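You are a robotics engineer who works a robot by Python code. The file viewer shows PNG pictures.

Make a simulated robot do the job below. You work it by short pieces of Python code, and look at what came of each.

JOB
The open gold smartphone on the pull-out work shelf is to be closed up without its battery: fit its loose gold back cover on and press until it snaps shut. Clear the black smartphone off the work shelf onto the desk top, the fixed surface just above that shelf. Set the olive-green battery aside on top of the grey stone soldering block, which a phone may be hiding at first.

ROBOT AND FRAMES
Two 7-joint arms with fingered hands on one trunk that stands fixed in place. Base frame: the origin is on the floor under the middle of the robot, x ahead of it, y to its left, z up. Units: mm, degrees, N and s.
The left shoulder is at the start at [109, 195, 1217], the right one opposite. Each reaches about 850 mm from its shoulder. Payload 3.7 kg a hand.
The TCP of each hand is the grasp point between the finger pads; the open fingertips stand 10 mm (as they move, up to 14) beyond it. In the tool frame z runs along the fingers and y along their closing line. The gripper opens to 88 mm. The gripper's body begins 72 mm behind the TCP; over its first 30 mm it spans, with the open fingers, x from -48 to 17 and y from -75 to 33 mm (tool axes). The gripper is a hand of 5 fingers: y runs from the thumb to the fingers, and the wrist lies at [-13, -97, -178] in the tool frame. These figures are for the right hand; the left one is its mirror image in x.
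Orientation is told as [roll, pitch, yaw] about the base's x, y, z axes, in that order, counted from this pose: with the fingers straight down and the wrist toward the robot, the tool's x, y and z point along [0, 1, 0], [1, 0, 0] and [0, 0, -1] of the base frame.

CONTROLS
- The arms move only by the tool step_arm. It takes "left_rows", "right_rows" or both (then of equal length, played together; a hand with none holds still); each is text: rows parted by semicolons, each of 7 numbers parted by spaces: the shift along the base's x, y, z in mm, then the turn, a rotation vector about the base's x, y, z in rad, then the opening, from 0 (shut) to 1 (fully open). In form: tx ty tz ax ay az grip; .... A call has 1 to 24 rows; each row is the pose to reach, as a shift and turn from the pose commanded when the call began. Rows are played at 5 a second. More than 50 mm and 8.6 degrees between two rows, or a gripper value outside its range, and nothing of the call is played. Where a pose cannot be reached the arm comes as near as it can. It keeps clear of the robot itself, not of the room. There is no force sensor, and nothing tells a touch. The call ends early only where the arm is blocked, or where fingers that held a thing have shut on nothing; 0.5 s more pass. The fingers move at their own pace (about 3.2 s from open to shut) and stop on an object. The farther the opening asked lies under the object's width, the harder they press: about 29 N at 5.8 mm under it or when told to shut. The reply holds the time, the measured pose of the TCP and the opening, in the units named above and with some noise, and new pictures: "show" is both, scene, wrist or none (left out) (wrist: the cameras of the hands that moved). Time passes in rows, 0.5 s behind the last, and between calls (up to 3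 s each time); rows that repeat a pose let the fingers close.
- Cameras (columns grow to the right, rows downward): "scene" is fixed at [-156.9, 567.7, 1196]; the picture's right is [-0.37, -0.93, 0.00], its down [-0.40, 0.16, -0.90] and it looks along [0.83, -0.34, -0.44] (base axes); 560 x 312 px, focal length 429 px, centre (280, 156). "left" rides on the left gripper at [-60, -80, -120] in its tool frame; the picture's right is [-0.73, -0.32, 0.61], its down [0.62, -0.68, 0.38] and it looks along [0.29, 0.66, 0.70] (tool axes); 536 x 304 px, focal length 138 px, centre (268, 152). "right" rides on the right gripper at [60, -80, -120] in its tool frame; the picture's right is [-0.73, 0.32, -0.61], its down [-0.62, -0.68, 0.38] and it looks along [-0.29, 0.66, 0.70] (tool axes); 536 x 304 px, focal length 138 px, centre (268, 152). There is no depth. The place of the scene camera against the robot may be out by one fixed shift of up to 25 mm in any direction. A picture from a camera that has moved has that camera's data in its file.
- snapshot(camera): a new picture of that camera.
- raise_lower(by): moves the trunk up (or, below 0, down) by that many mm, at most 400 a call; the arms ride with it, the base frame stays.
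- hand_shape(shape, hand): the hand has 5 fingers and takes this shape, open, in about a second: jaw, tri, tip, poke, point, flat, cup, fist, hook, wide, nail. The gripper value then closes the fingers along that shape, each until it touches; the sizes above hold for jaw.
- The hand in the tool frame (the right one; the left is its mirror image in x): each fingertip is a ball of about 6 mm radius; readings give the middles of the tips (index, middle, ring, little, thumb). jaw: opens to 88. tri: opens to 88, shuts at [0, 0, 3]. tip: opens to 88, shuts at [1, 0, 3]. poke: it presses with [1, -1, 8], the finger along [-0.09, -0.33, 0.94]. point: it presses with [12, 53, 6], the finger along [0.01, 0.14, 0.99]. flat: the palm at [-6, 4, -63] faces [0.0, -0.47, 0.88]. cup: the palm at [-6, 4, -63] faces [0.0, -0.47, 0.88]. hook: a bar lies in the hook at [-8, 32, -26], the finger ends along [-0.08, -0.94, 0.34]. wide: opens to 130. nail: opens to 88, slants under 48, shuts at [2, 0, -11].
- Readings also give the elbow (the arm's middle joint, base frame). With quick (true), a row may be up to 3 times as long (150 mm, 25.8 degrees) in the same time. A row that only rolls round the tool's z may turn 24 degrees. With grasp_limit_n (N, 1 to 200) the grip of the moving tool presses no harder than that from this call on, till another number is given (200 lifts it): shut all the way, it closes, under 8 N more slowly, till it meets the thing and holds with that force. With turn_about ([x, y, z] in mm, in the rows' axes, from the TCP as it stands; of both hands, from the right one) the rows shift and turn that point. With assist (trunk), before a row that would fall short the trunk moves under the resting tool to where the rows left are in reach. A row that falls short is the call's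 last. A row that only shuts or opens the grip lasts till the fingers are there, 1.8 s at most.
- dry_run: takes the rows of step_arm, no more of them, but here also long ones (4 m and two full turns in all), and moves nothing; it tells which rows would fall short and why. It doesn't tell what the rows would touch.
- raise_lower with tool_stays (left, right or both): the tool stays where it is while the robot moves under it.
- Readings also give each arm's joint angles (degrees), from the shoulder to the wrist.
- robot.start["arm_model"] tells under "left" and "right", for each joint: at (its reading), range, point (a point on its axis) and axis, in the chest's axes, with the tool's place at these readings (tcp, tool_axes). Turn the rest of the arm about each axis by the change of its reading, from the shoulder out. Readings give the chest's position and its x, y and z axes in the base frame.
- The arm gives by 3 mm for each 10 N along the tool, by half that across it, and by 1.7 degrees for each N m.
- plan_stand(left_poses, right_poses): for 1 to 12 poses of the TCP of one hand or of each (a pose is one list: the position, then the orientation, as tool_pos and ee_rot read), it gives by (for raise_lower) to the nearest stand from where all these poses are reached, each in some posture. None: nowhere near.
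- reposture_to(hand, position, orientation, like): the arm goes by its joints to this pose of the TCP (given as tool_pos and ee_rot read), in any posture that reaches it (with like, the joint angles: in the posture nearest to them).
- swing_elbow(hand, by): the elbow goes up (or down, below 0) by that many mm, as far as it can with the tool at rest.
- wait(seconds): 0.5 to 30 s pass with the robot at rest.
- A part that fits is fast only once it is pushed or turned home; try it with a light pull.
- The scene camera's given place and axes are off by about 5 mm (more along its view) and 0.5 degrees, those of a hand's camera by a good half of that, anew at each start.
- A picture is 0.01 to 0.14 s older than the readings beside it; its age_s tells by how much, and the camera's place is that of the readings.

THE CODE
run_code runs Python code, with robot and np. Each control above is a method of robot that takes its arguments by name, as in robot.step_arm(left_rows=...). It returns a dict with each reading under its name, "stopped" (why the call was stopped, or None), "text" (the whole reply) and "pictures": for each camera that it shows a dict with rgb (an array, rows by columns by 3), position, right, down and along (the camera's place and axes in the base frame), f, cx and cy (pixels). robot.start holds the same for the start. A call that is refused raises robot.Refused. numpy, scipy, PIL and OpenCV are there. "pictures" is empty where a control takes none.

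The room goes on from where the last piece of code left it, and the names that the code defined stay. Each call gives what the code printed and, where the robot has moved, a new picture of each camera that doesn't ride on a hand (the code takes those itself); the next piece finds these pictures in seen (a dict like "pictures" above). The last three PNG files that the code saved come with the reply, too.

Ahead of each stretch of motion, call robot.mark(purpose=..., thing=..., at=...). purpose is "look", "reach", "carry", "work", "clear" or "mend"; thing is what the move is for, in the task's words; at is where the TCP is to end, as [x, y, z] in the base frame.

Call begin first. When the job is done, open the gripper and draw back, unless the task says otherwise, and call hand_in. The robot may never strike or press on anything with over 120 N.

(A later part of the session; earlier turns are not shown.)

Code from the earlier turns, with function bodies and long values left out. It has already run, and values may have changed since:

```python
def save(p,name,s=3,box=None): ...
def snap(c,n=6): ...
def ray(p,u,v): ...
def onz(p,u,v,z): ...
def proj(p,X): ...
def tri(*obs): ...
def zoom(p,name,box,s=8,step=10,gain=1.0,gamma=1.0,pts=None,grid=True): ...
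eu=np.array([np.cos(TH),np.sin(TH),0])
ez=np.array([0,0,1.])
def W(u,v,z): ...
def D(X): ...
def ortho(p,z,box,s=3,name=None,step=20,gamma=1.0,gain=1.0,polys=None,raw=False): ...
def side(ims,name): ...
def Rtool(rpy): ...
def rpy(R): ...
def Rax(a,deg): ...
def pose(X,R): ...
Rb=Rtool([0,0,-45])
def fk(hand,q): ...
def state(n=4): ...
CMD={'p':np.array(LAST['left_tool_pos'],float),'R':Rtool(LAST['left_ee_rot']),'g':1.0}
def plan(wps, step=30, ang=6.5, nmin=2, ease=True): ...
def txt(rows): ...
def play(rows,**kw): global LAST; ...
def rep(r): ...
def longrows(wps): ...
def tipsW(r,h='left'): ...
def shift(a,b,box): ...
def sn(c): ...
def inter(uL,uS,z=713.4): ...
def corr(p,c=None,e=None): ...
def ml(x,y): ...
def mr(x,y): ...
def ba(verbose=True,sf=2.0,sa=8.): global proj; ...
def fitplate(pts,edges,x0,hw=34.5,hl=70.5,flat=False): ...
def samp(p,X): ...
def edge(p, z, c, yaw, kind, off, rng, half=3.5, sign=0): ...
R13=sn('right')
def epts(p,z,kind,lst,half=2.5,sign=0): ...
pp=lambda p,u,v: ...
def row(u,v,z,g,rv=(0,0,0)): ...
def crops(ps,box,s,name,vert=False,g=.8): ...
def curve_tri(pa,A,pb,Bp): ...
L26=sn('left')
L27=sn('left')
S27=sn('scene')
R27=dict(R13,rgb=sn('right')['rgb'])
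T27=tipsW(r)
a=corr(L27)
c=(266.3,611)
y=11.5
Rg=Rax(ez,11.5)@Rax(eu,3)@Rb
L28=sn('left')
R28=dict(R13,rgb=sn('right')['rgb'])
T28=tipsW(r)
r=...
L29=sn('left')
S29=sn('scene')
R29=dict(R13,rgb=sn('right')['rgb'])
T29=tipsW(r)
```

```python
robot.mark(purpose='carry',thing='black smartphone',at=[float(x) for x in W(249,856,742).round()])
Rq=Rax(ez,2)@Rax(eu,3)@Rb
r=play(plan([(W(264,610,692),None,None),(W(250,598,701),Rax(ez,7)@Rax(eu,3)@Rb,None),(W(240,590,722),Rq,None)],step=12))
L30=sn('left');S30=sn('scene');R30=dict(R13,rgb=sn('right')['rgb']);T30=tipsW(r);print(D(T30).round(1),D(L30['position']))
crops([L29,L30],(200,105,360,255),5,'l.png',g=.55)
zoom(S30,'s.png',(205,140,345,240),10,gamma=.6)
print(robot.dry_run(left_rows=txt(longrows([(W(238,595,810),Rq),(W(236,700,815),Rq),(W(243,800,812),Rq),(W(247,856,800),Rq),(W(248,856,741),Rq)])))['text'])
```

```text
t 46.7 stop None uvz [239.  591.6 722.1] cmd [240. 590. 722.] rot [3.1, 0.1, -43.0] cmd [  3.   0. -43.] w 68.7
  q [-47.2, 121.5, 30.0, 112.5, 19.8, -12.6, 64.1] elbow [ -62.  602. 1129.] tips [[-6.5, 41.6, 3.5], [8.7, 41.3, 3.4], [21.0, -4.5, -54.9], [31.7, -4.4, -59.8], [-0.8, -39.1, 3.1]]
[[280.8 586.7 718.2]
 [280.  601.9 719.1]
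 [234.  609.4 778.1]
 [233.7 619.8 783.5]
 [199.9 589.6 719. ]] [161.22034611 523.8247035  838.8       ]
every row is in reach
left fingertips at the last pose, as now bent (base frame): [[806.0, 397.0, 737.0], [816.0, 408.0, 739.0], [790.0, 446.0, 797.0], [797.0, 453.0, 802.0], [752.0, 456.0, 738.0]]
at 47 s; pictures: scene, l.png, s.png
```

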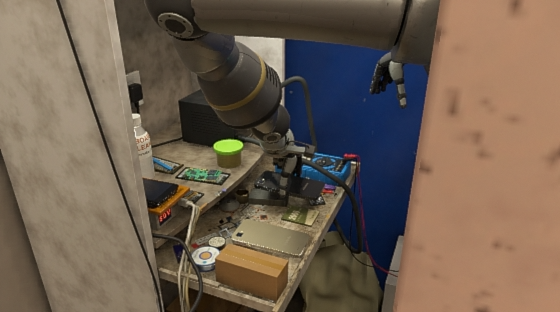

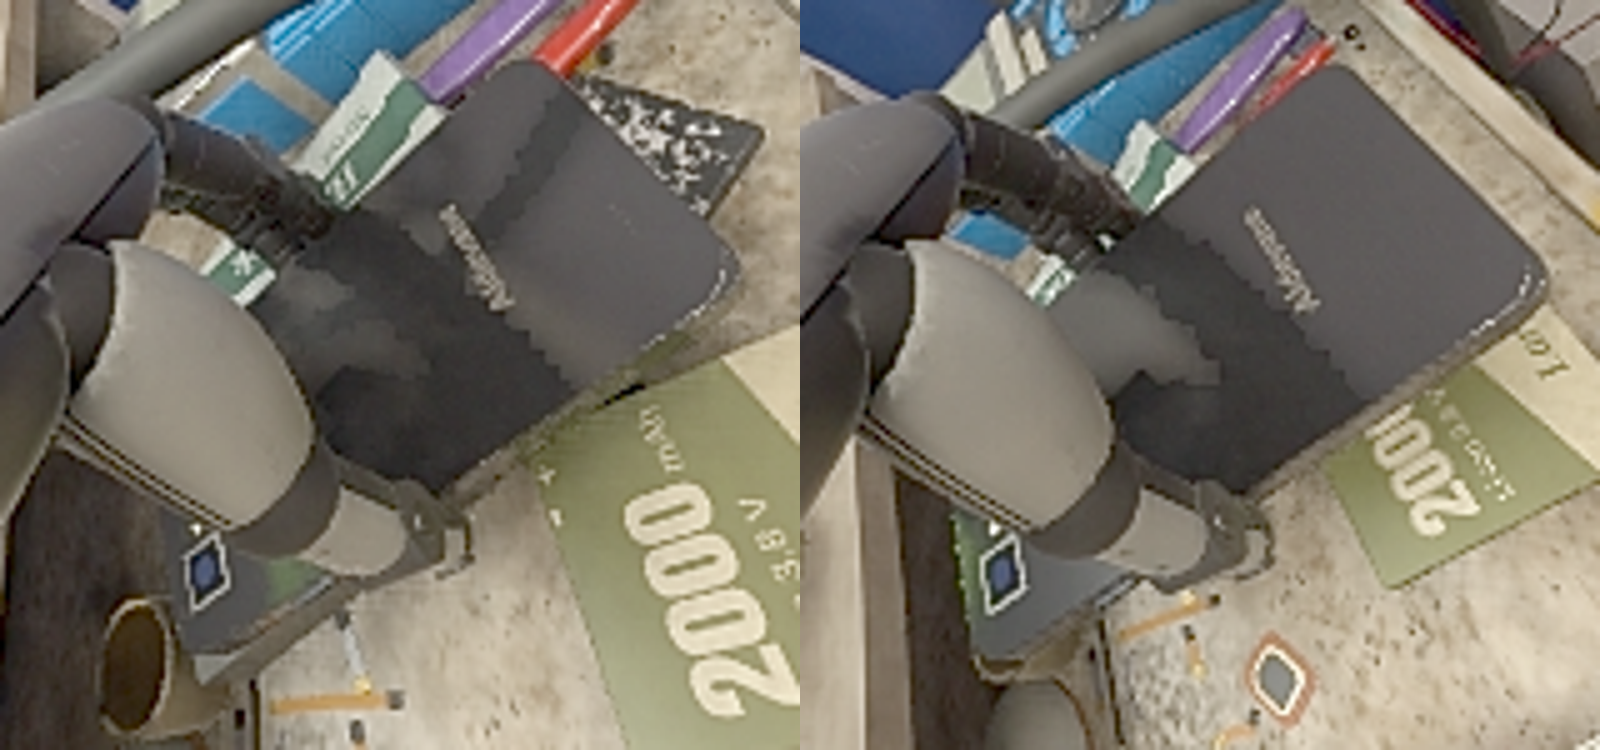

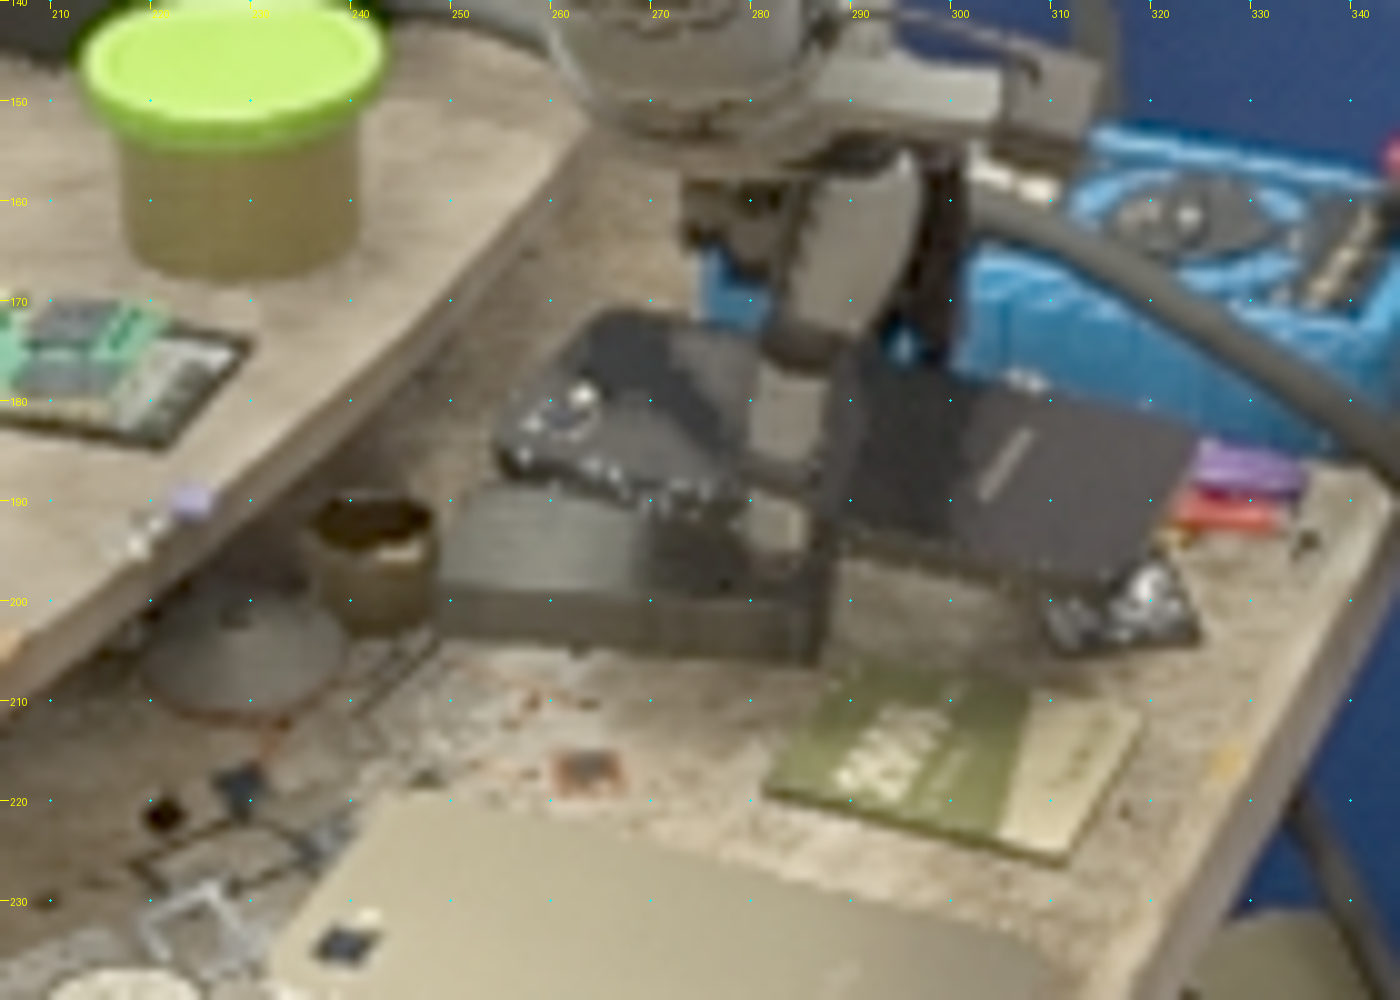

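```python
robot.mark(purpose='carry',thing='black smartphone',at=[float(x) for x in W(249,856,742).round()])
rows=plan([(W(238,594,770),None,None),(W(238,630,804),None,None),(W(239,730,808),None,None),(W(242,825,804),None,None),(W(244,857,794),None,None)],step=22)
print(len(rows));r=play(rows)
L31=sn('left');S31=sn('scene');R31=dict(R13,rgb=sn('right')['rgb']);T31=tipsW(r);print(D(T31).round(1),D(L31['position']),r['chest position'])
zoom(L31,'l.png',(100,20,536,304),4,gamma=.6,step=20,grid=False)
zoom(S31,'s.png',(110,60,290,200),8,gamma=.6)
side([ortho(p,735,(130,690,340,990),3.4,gamma=0.6) for p in (L31,S31)],'a.png')
```

```text
19
t 50.9 stop None uvz [245.4 857.2 792.7] cmd [244. 857. 794.] rot [2.7, 0.1, -43.0] cmd [  3.   0. -43.] w 71.1
  q [-52.8, 142.3, 15.8, 43.1, 21.5, 46.2, 84.7] elbow [  50.  606. 1118.] tips [[-6.5, 41.6, 3.5], [7.1, 41.1, 3.4], [21.0, -4.5, -54.9], [31.7, -4.4, -59.8], [0.1, -38.4, 3.5]]
[[287.2 852.3 788.8]
 [286.2 865.8 789.6]
 [240.3 875.4 848.5]
 [240.1 885.8 853.9]
 [207.  856.1 789.3]] [169.13994206 789.27258916 910.6       ] [176.8, -0.7, 1121.1]
at 51 s; pictures: scene, l.png, s.png, a.png
```

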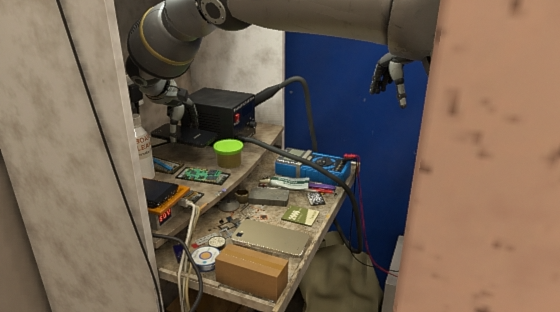

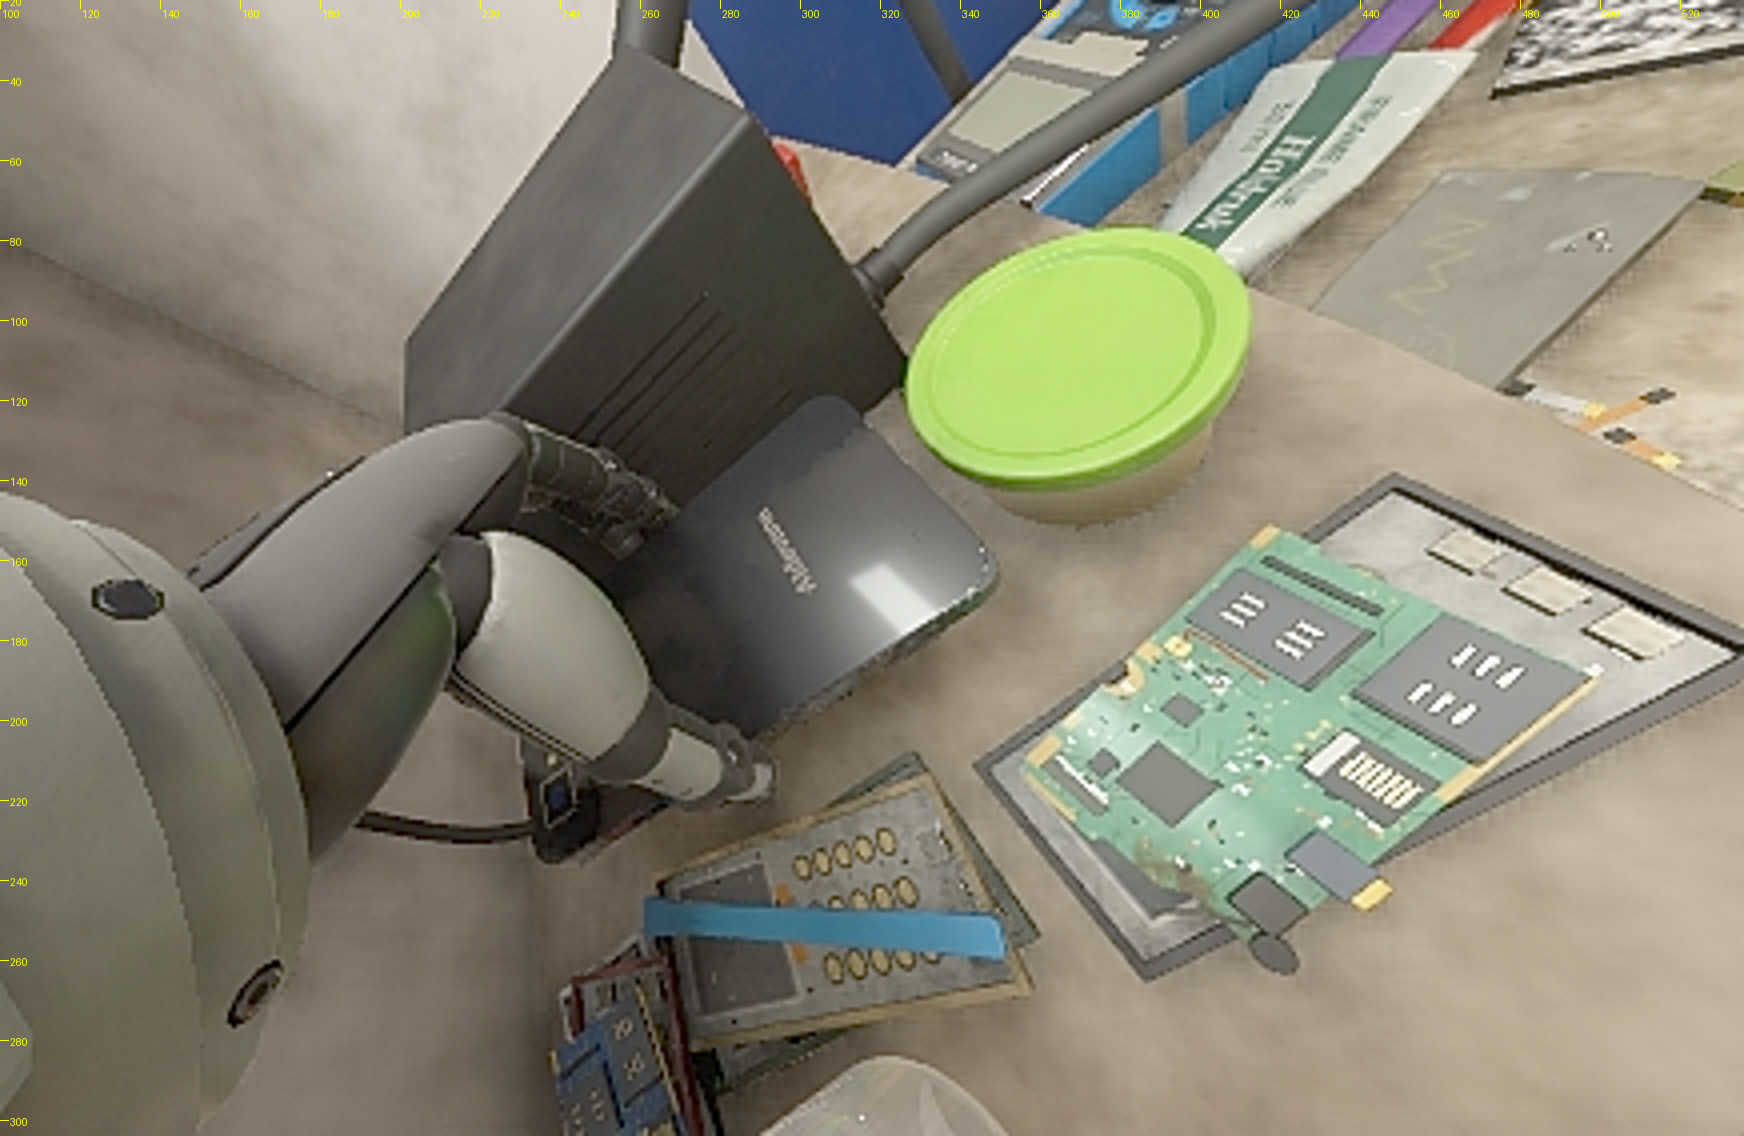

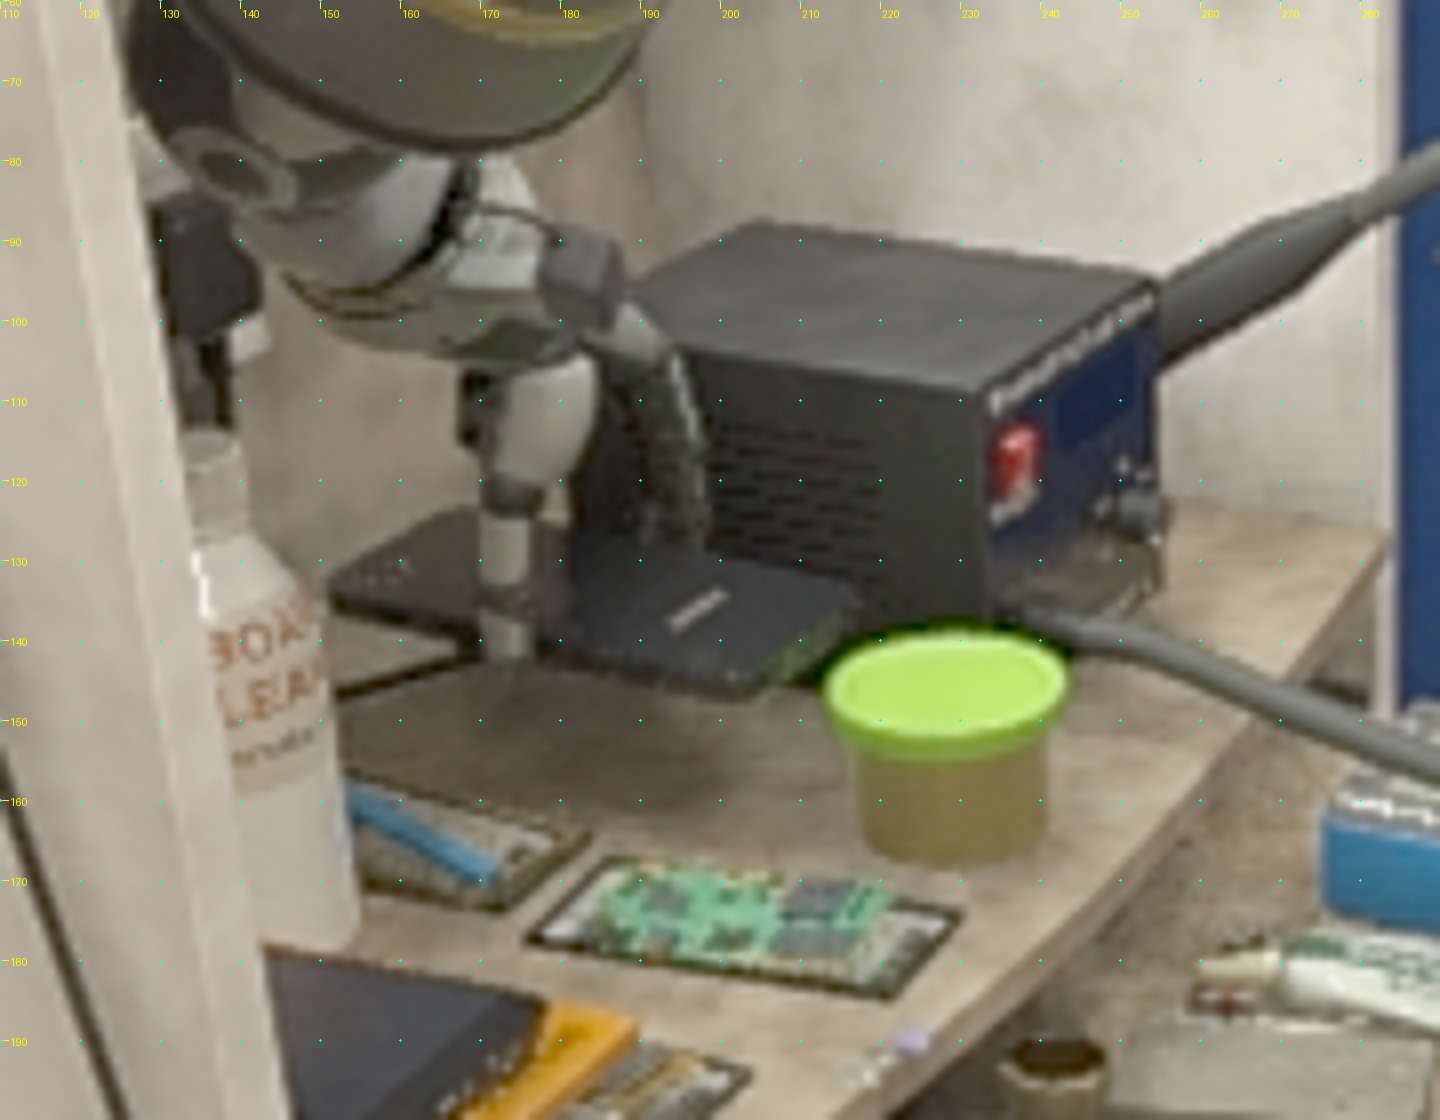

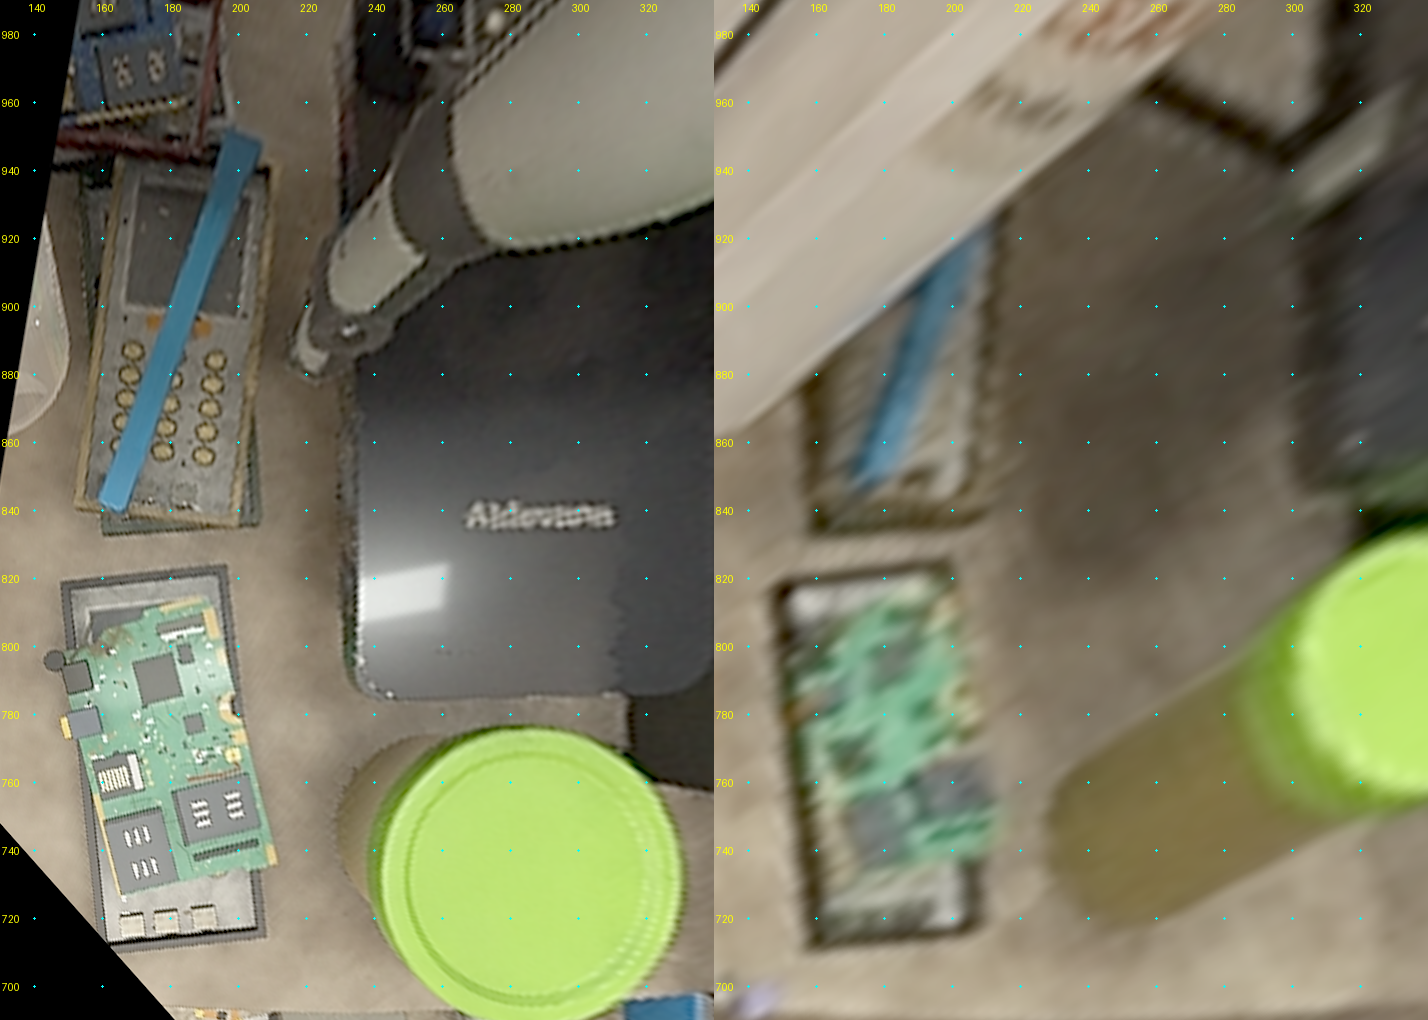

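```python
robot.mark(purpose='carry',thing='black smartphone',at=[float(x) for x in W(250.3,858,743.5).round()])
r=play(np.array([row(246,858,787,.74),row(248.5,858,775,.74),row(250,858,762,.74),row(250.3,858,752,.74),row(250.3,858,746.5,.74),row(250.3,858,743.5,.74)]))
L32=sn('left');S32=sn('scene');T32=tipsW(r);print(D(T32).round(1),D(L32['position']))
zoom(L32,'l.png',(150,60,450,304),5,gamma=.6,step=20,grid=False)
zoom(S32,'s.png',(110,60,290,200),8,gamma=.6)
```

```text
t 52.5 stop None uvz [250.2 858.4 743. ] cmd [250.3 858.  743.5] rot [3.0, -0.3, -42.9] cmd [  3.   0. -43.] w 67.6
  q [-64.2, 144.7, 20.1, 32.4, 24.8, 48.0, 82.7] elbow [  65.  600. 1067.] tips [[-6.7, 41.3, 2.5], [7.7, 40.8, 3.0], [21.0, -4.5, -54.9], [31.7, -4.4, -59.8], [0.1, -38.4, 3.5]]
[[291.8 853.3 740.4]
 [290.7 867.7 740.6]
 [244.8 876.3 798.9]
 [244.5 886.7 804.4]
 [211.9 857.2 739.3]] [170.55415562 789.41401052 859.2       ]
at 52 s; pictures: scene, l.png, s.png
```

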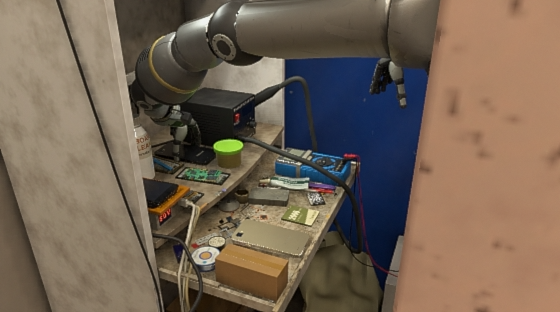

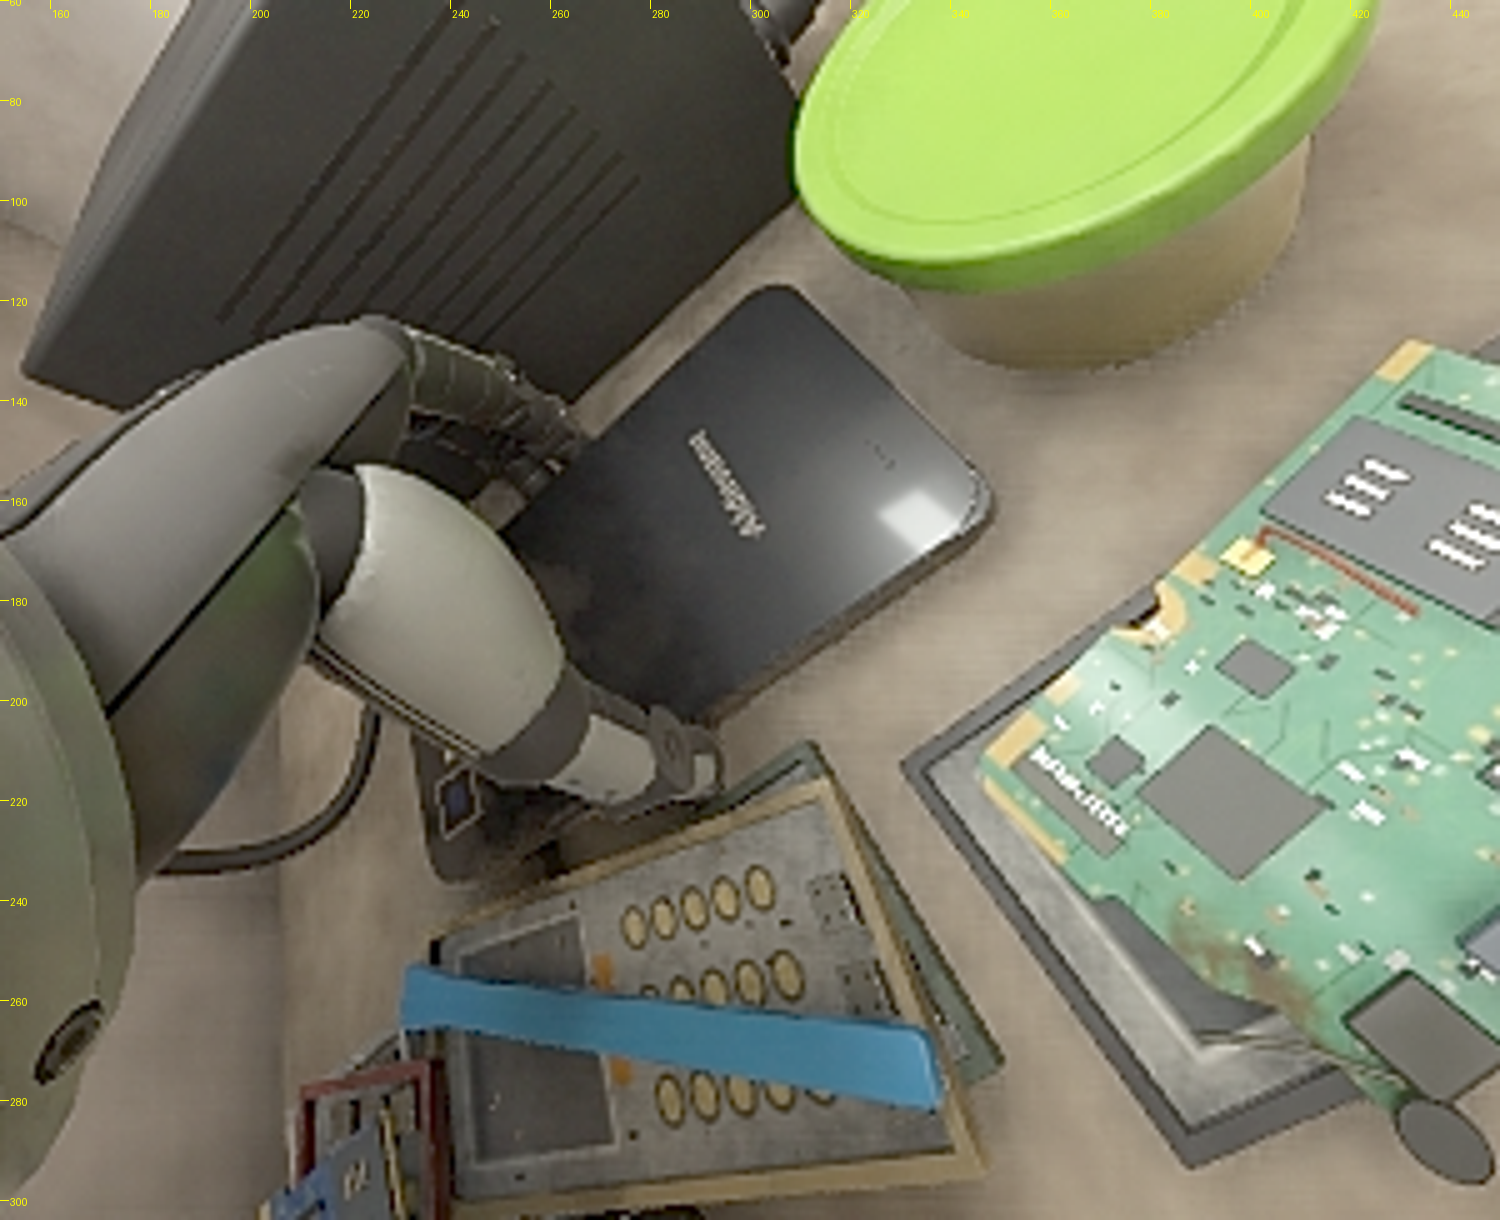

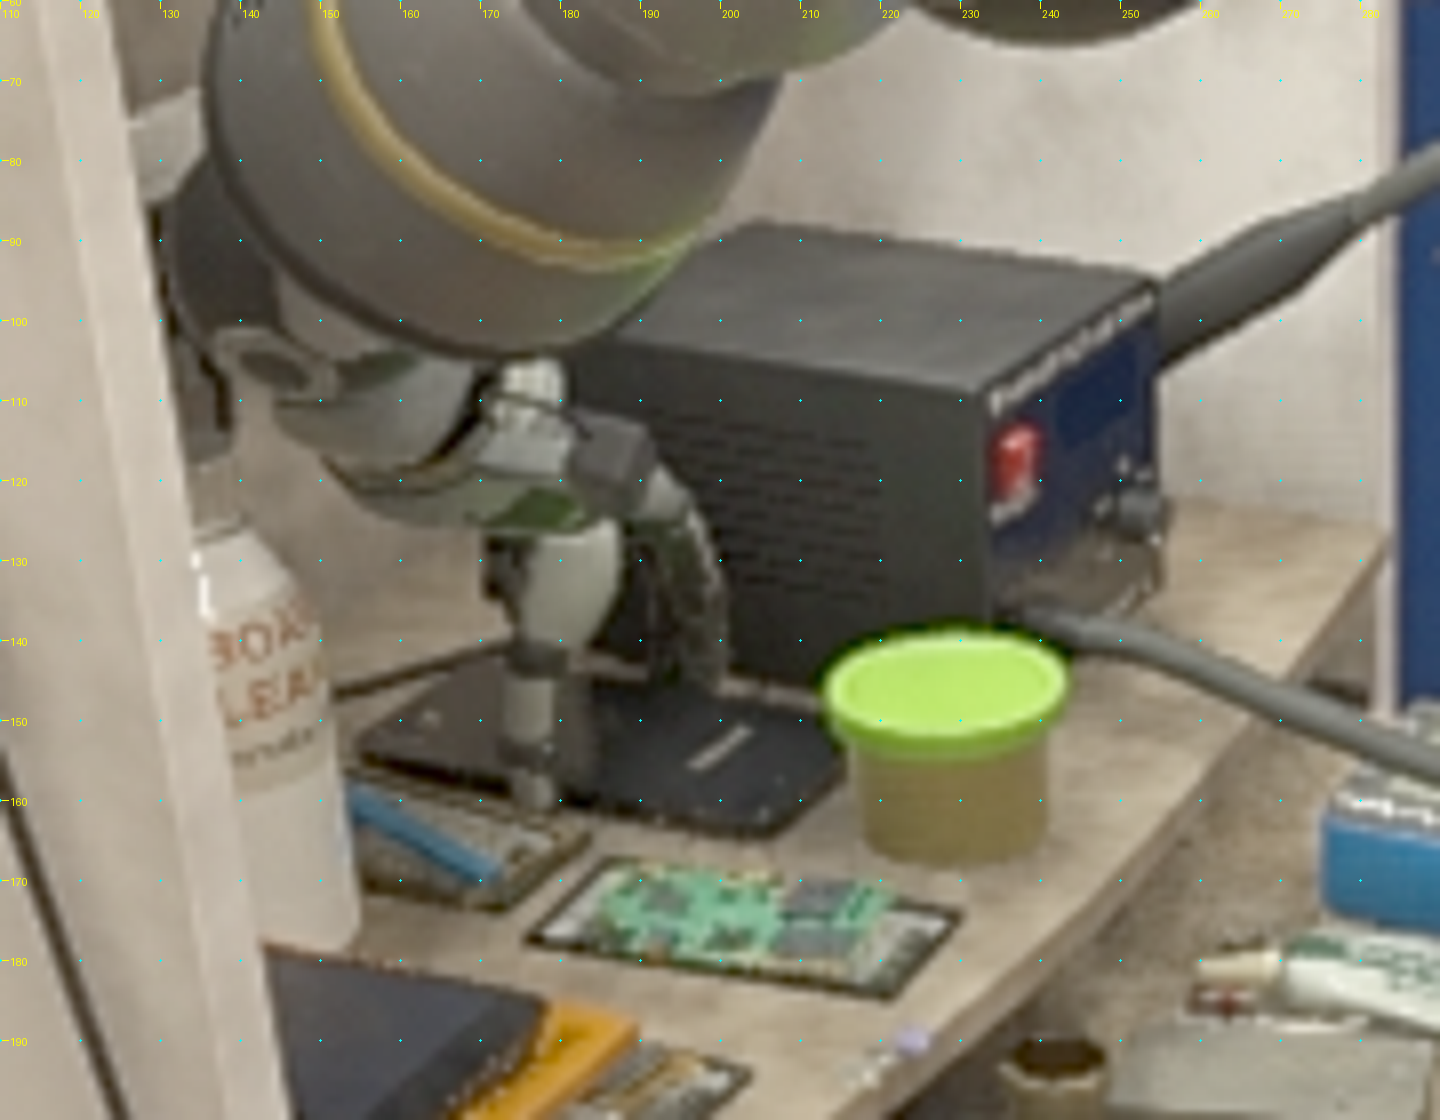

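```python
robot.mark(purpose='clear',thing='black smartphone',at=[float(x) for x in W(245,852,795).round()])
r=play(np.array([row(250.3,858,742.7,.74),row(250.3,858,742.7,.895)]))
if r['left_width']>75 and not r['stopped']:
    r=play(np.array([row(250.3,858,749,.895),row(250,858,761,.895),row(248,856,778,.895),row(245,850,797,.895)]))
L33=sn('left');S33=sn('scene');R33=dict(R13,rgb=sn('right')['rgb'])
zoom(L33,'l.png',(100,0,536,304),4,gamma=.6,step=20,grid=False)
print(shift(R13,R33,(60,145,125,190)))
side([ortho(p,676.5,(170,500,330,730),3.3,gamma=0.8,step=10) for p in (L31,S33,R33)],'a.png')
side([ortho(p,664,(150,490,300,620),4,gamma=0.8,step=10) for p in (L26,S33,R33)],'b.png')
```

```text
t 54.1 stop None uvz [248.8 858.1 744.2] cmd [250.3 858.  742.7] rot [3.1, -0.2, -43.1] cmd [  3.   0. -43.] w 77.3
  q [-64.5, 144.8, 20.1, 31.7, 24.8, 48.4, 82.7] elbow [  64.  600. 1064.] tips [[-7.3, 46.4, 3.7], [6.9, 44.6, 4.1], [21.0, -4.5, -54.9], [31.7, -4.4, -59.8], [-0.4, -44.8, 1.9]]
t 55.4 stop None uvz [245.  850.6 796.7] cmd [245. 850. 797.] rot [2.9, 0.2, -43.0] cmd [  3.   0. -43.] w 78.9
  q [-50.2, 141.6, 15.1, 47.5, 21.1, 43.8, 84.3] elbow [  47.  604. 1133.] tips [[-7.3, 46.4, 3.7], [7.7, 50.4, 2.5], [21.0, -4.5, -54.9], [31.7, -4.4, -59.8], [0.3, -45.7, 2.1]]
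[ 0.56 -0.05]
at 55 s; pictures: scene, l.png, a.png, b.png
```

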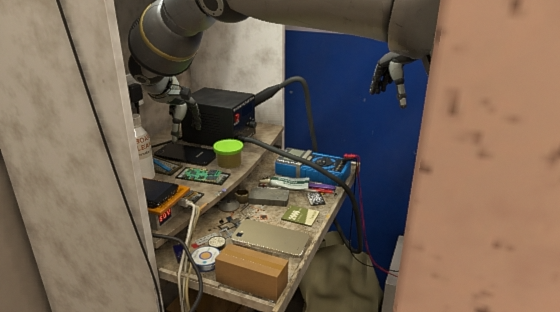

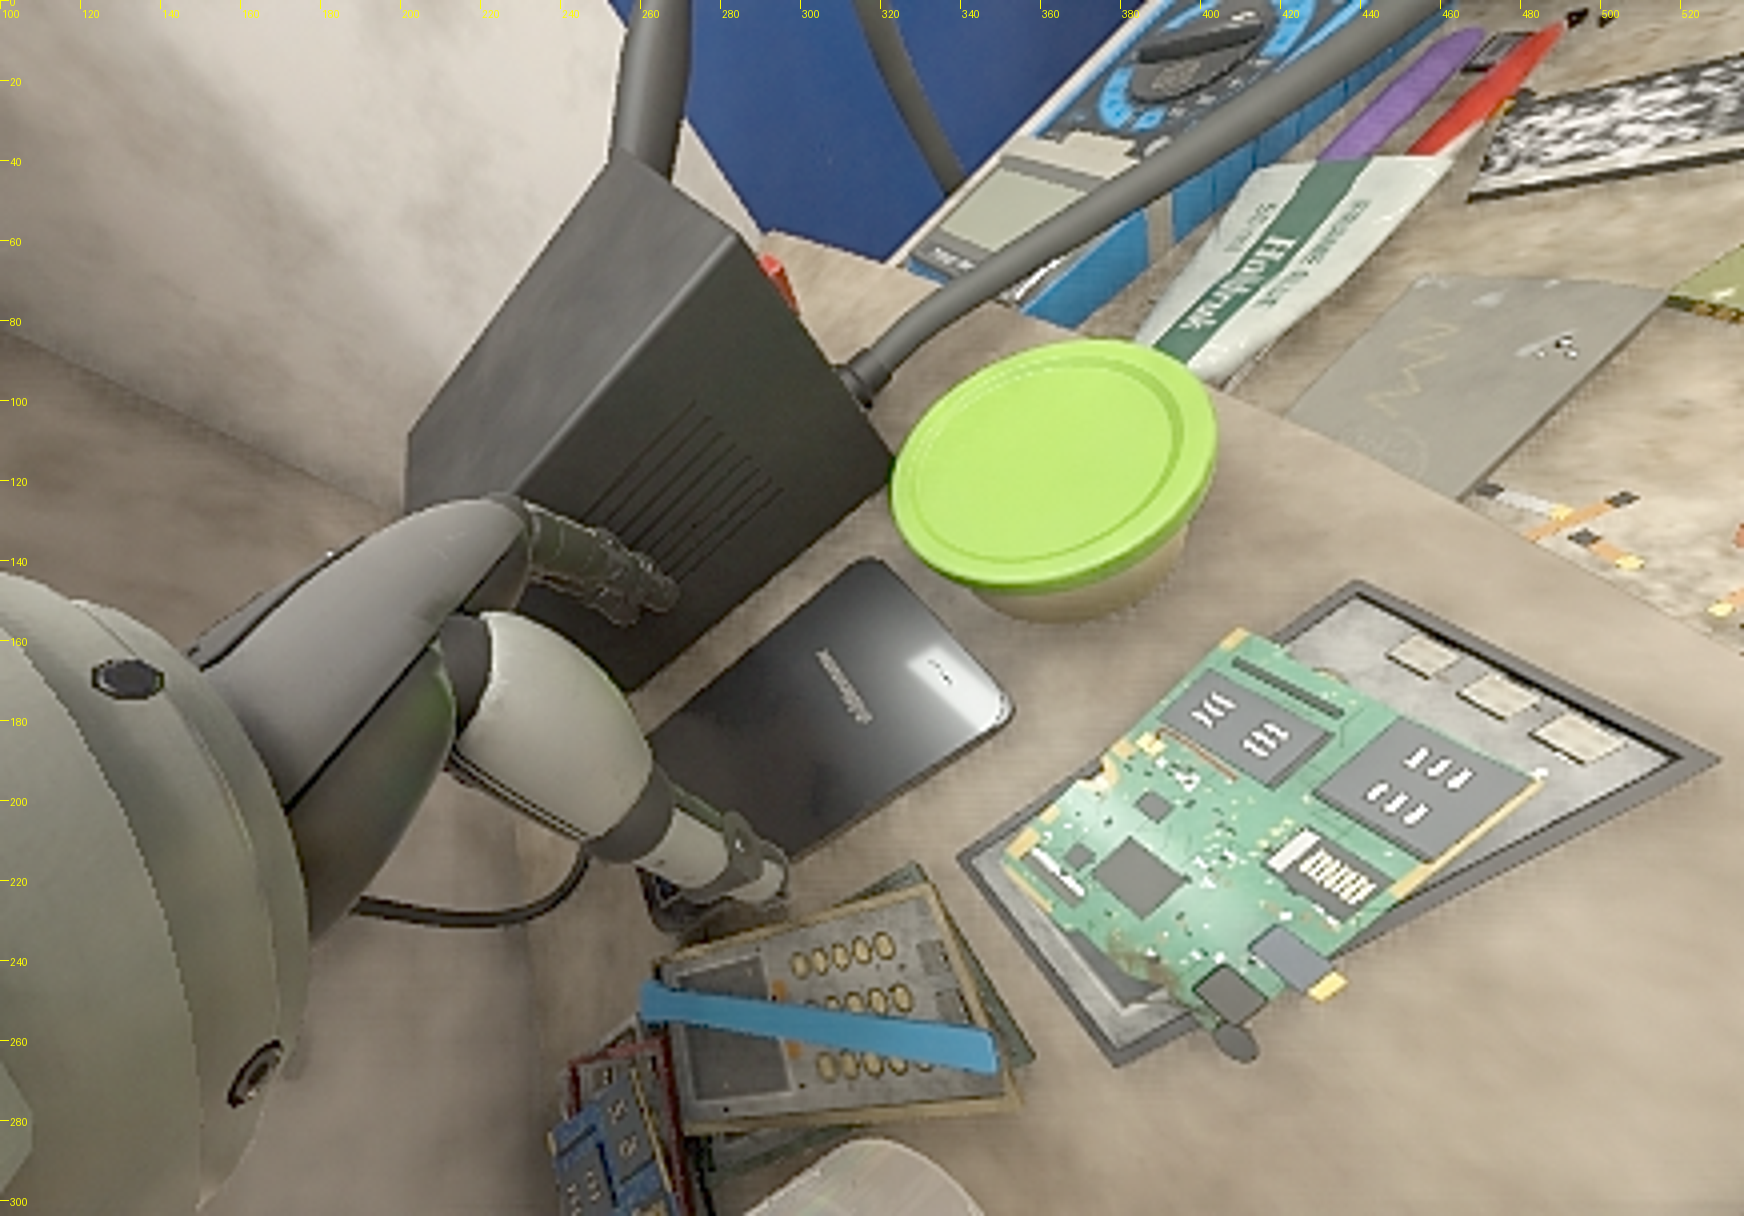

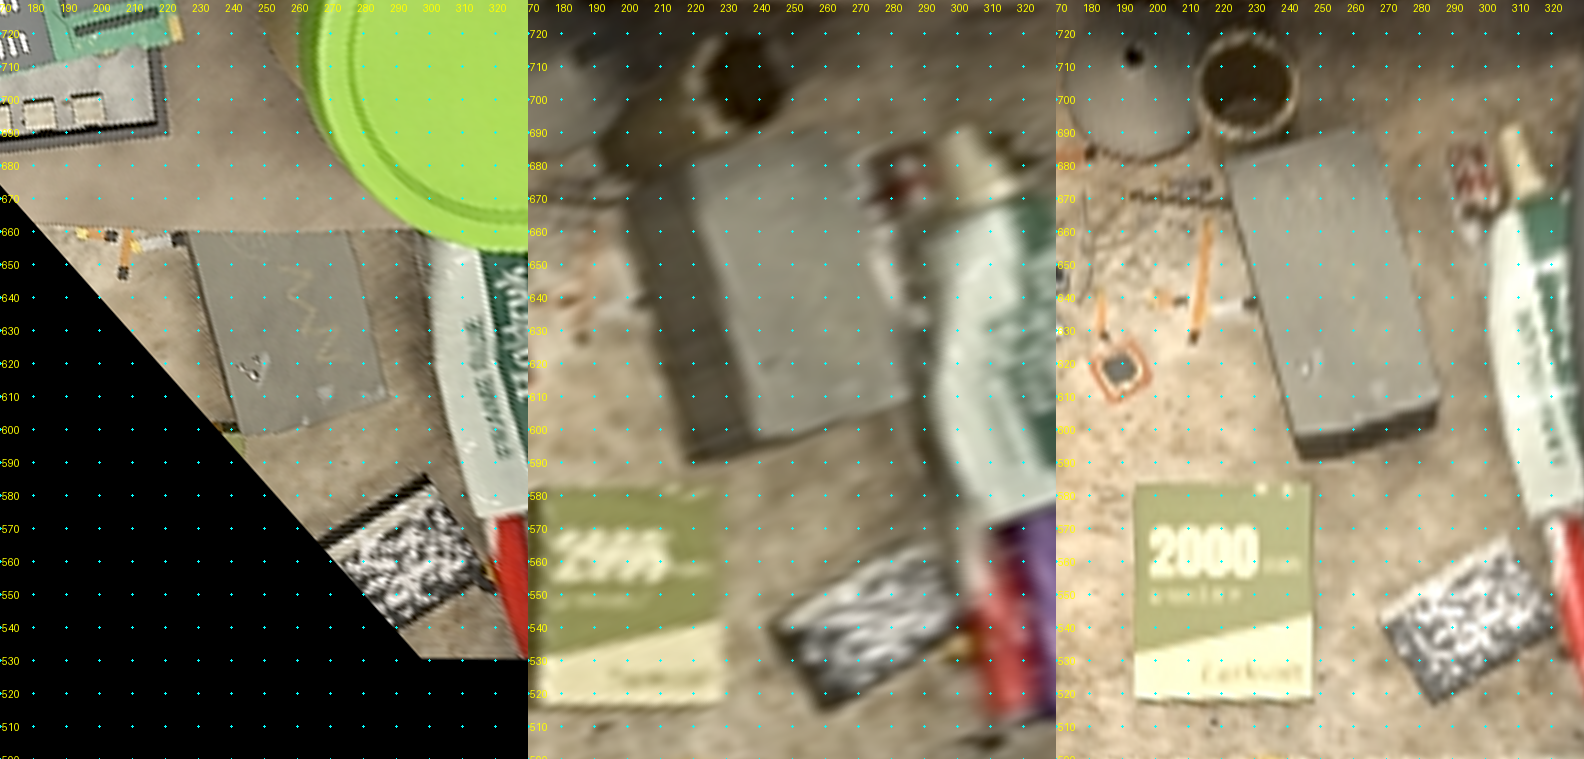

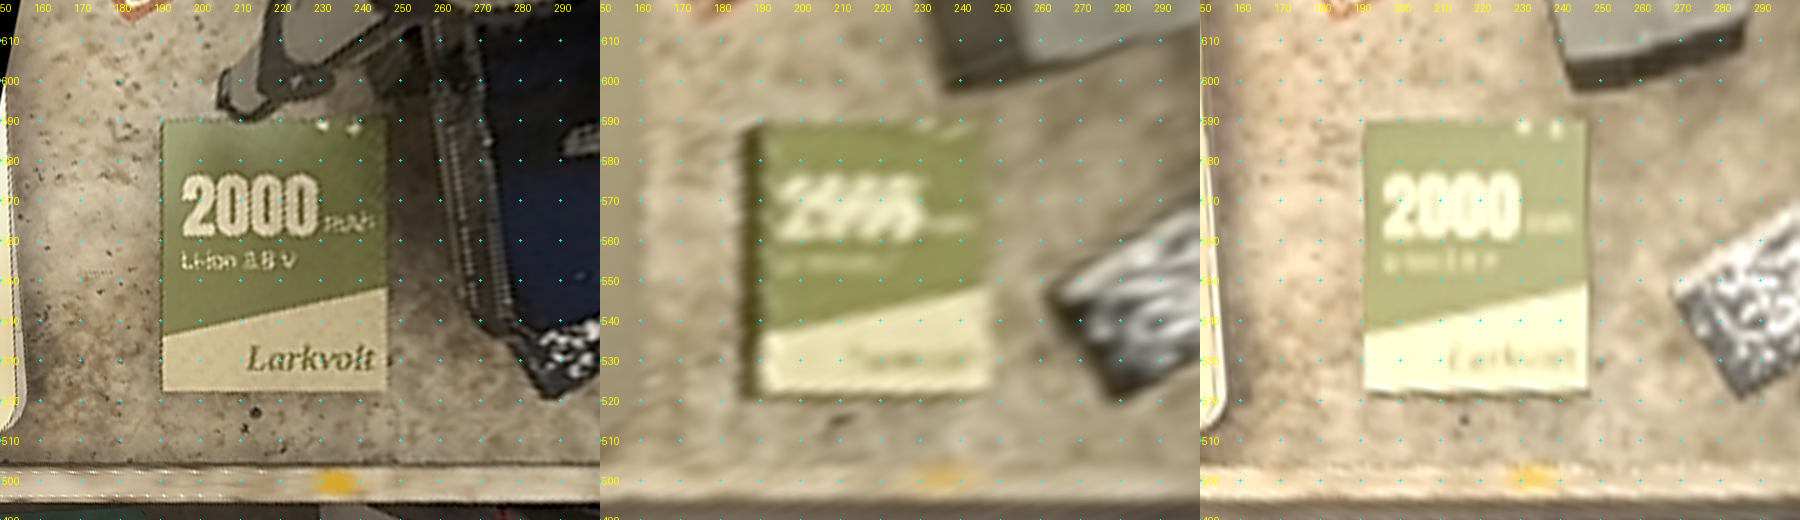

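```python
robot.mark(purpose='reach',thing='olive-green battery',at=[float(x) for x in W(218.7,556,668).round()])
Rn=Rtool([0,0.1,-44.9])
rows=plan([(W(238,740,803),None,None),(W(226,620,785),Rn,1.0),(W(218.7,556,712),Rn,1.0)],step=32)
print(len(rows));r=play(rows)
r=robot.hand_shape(shape='nail',hand='left');LAST=r;CMD['g']=1.0;rep(r)
r=play(np.array([row(218.7,556,704,.94),row(218.7,556,695,.88),row(218.7,556,686,.82),row(218.7,556,679,.76)]))
L34=sn('left');S34=sn('scene');R34=dict(R13,rgb=sn('right')['rgb']);T34=tipsW(r);print(D(T34).round(1),D(L34['position']))
zoom(corr(L34),'l.png',(220,110,360,250),8,gamma=.7,pts=list(T34))
zoom(corr(R34),'r.png',(30,90,170,190),10,gamma=.7,pts=list(T34))
zoom(corr(S34),'s.png',(260,170,340,240),14,gamma=.7,pts=list(T34))
```

```text
13
t 58.5 stop None uvz [218.4 556.8 712.5] cmd [218.7 556.  712. ] rot [0.3, 0.1, -45.1] cmd [ -0.    0.1 -44.9] w 86.8
  q [-47.4, 119.5, 27.3, 117.1, 9.7, -12.6, 71.8] elbow [ -76.  598. 1126.] tips [[-7.3, 46.8, 3.3], [6.6, 50.0, 2.6], [21.3, -5.7, -46.3], [31.7, -6.9, -51.9], [0.3, -49.3, 1.0]]
t 59.4 stop None uvz [218.2 557.3 712.2] cmd [218.7 556.  712. ] rot [0.3, 0.0, -45.1] cmd [ -0.    0.1 -44.9] w 82.9
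  q [-47.5, 119.4, 27.3, 116.9, 9.6, -12.4, 71.8] elbow [ -76.  598. 1126.] tips [[-0.6, 49.1, 2.2], [7.2, -2.6, -35.7], [21.3, -5.7, -46.3], [31.7, -6.9, -51.9], [0.3, -49.3, 1.0]]
t 60.7 stop None uvz [218.8 555.3 679. ] cmd [218.7 556.  679. ] rot [0.3, 0.0, -45.1] cmd [ -0.    0.1 -44.9] w 69.5
  q [-58.7, 119.3, 35.5, 112.4, 5.3, -12.6, 72.8] elbow [ -74.  601. 1092.] tips [[0.4, 37.9, 1.7], [8.3, -2.5, -39.5], [21.3, -5.7, -46.3], [31.7, -6.9, -51.9], [-0.4, -39.3, 2.2]]
[[256.8 555.6 677.3]
 [216.4 563.4 718.5]
 [213.2 576.4 725.4]
 [212.  586.7 731.1]
 [179.5 555.  676.8]] [138.73435047 495.54043226 800.1       ]
at 61 s; pictures: scene, l.png, r.png, s.png
```

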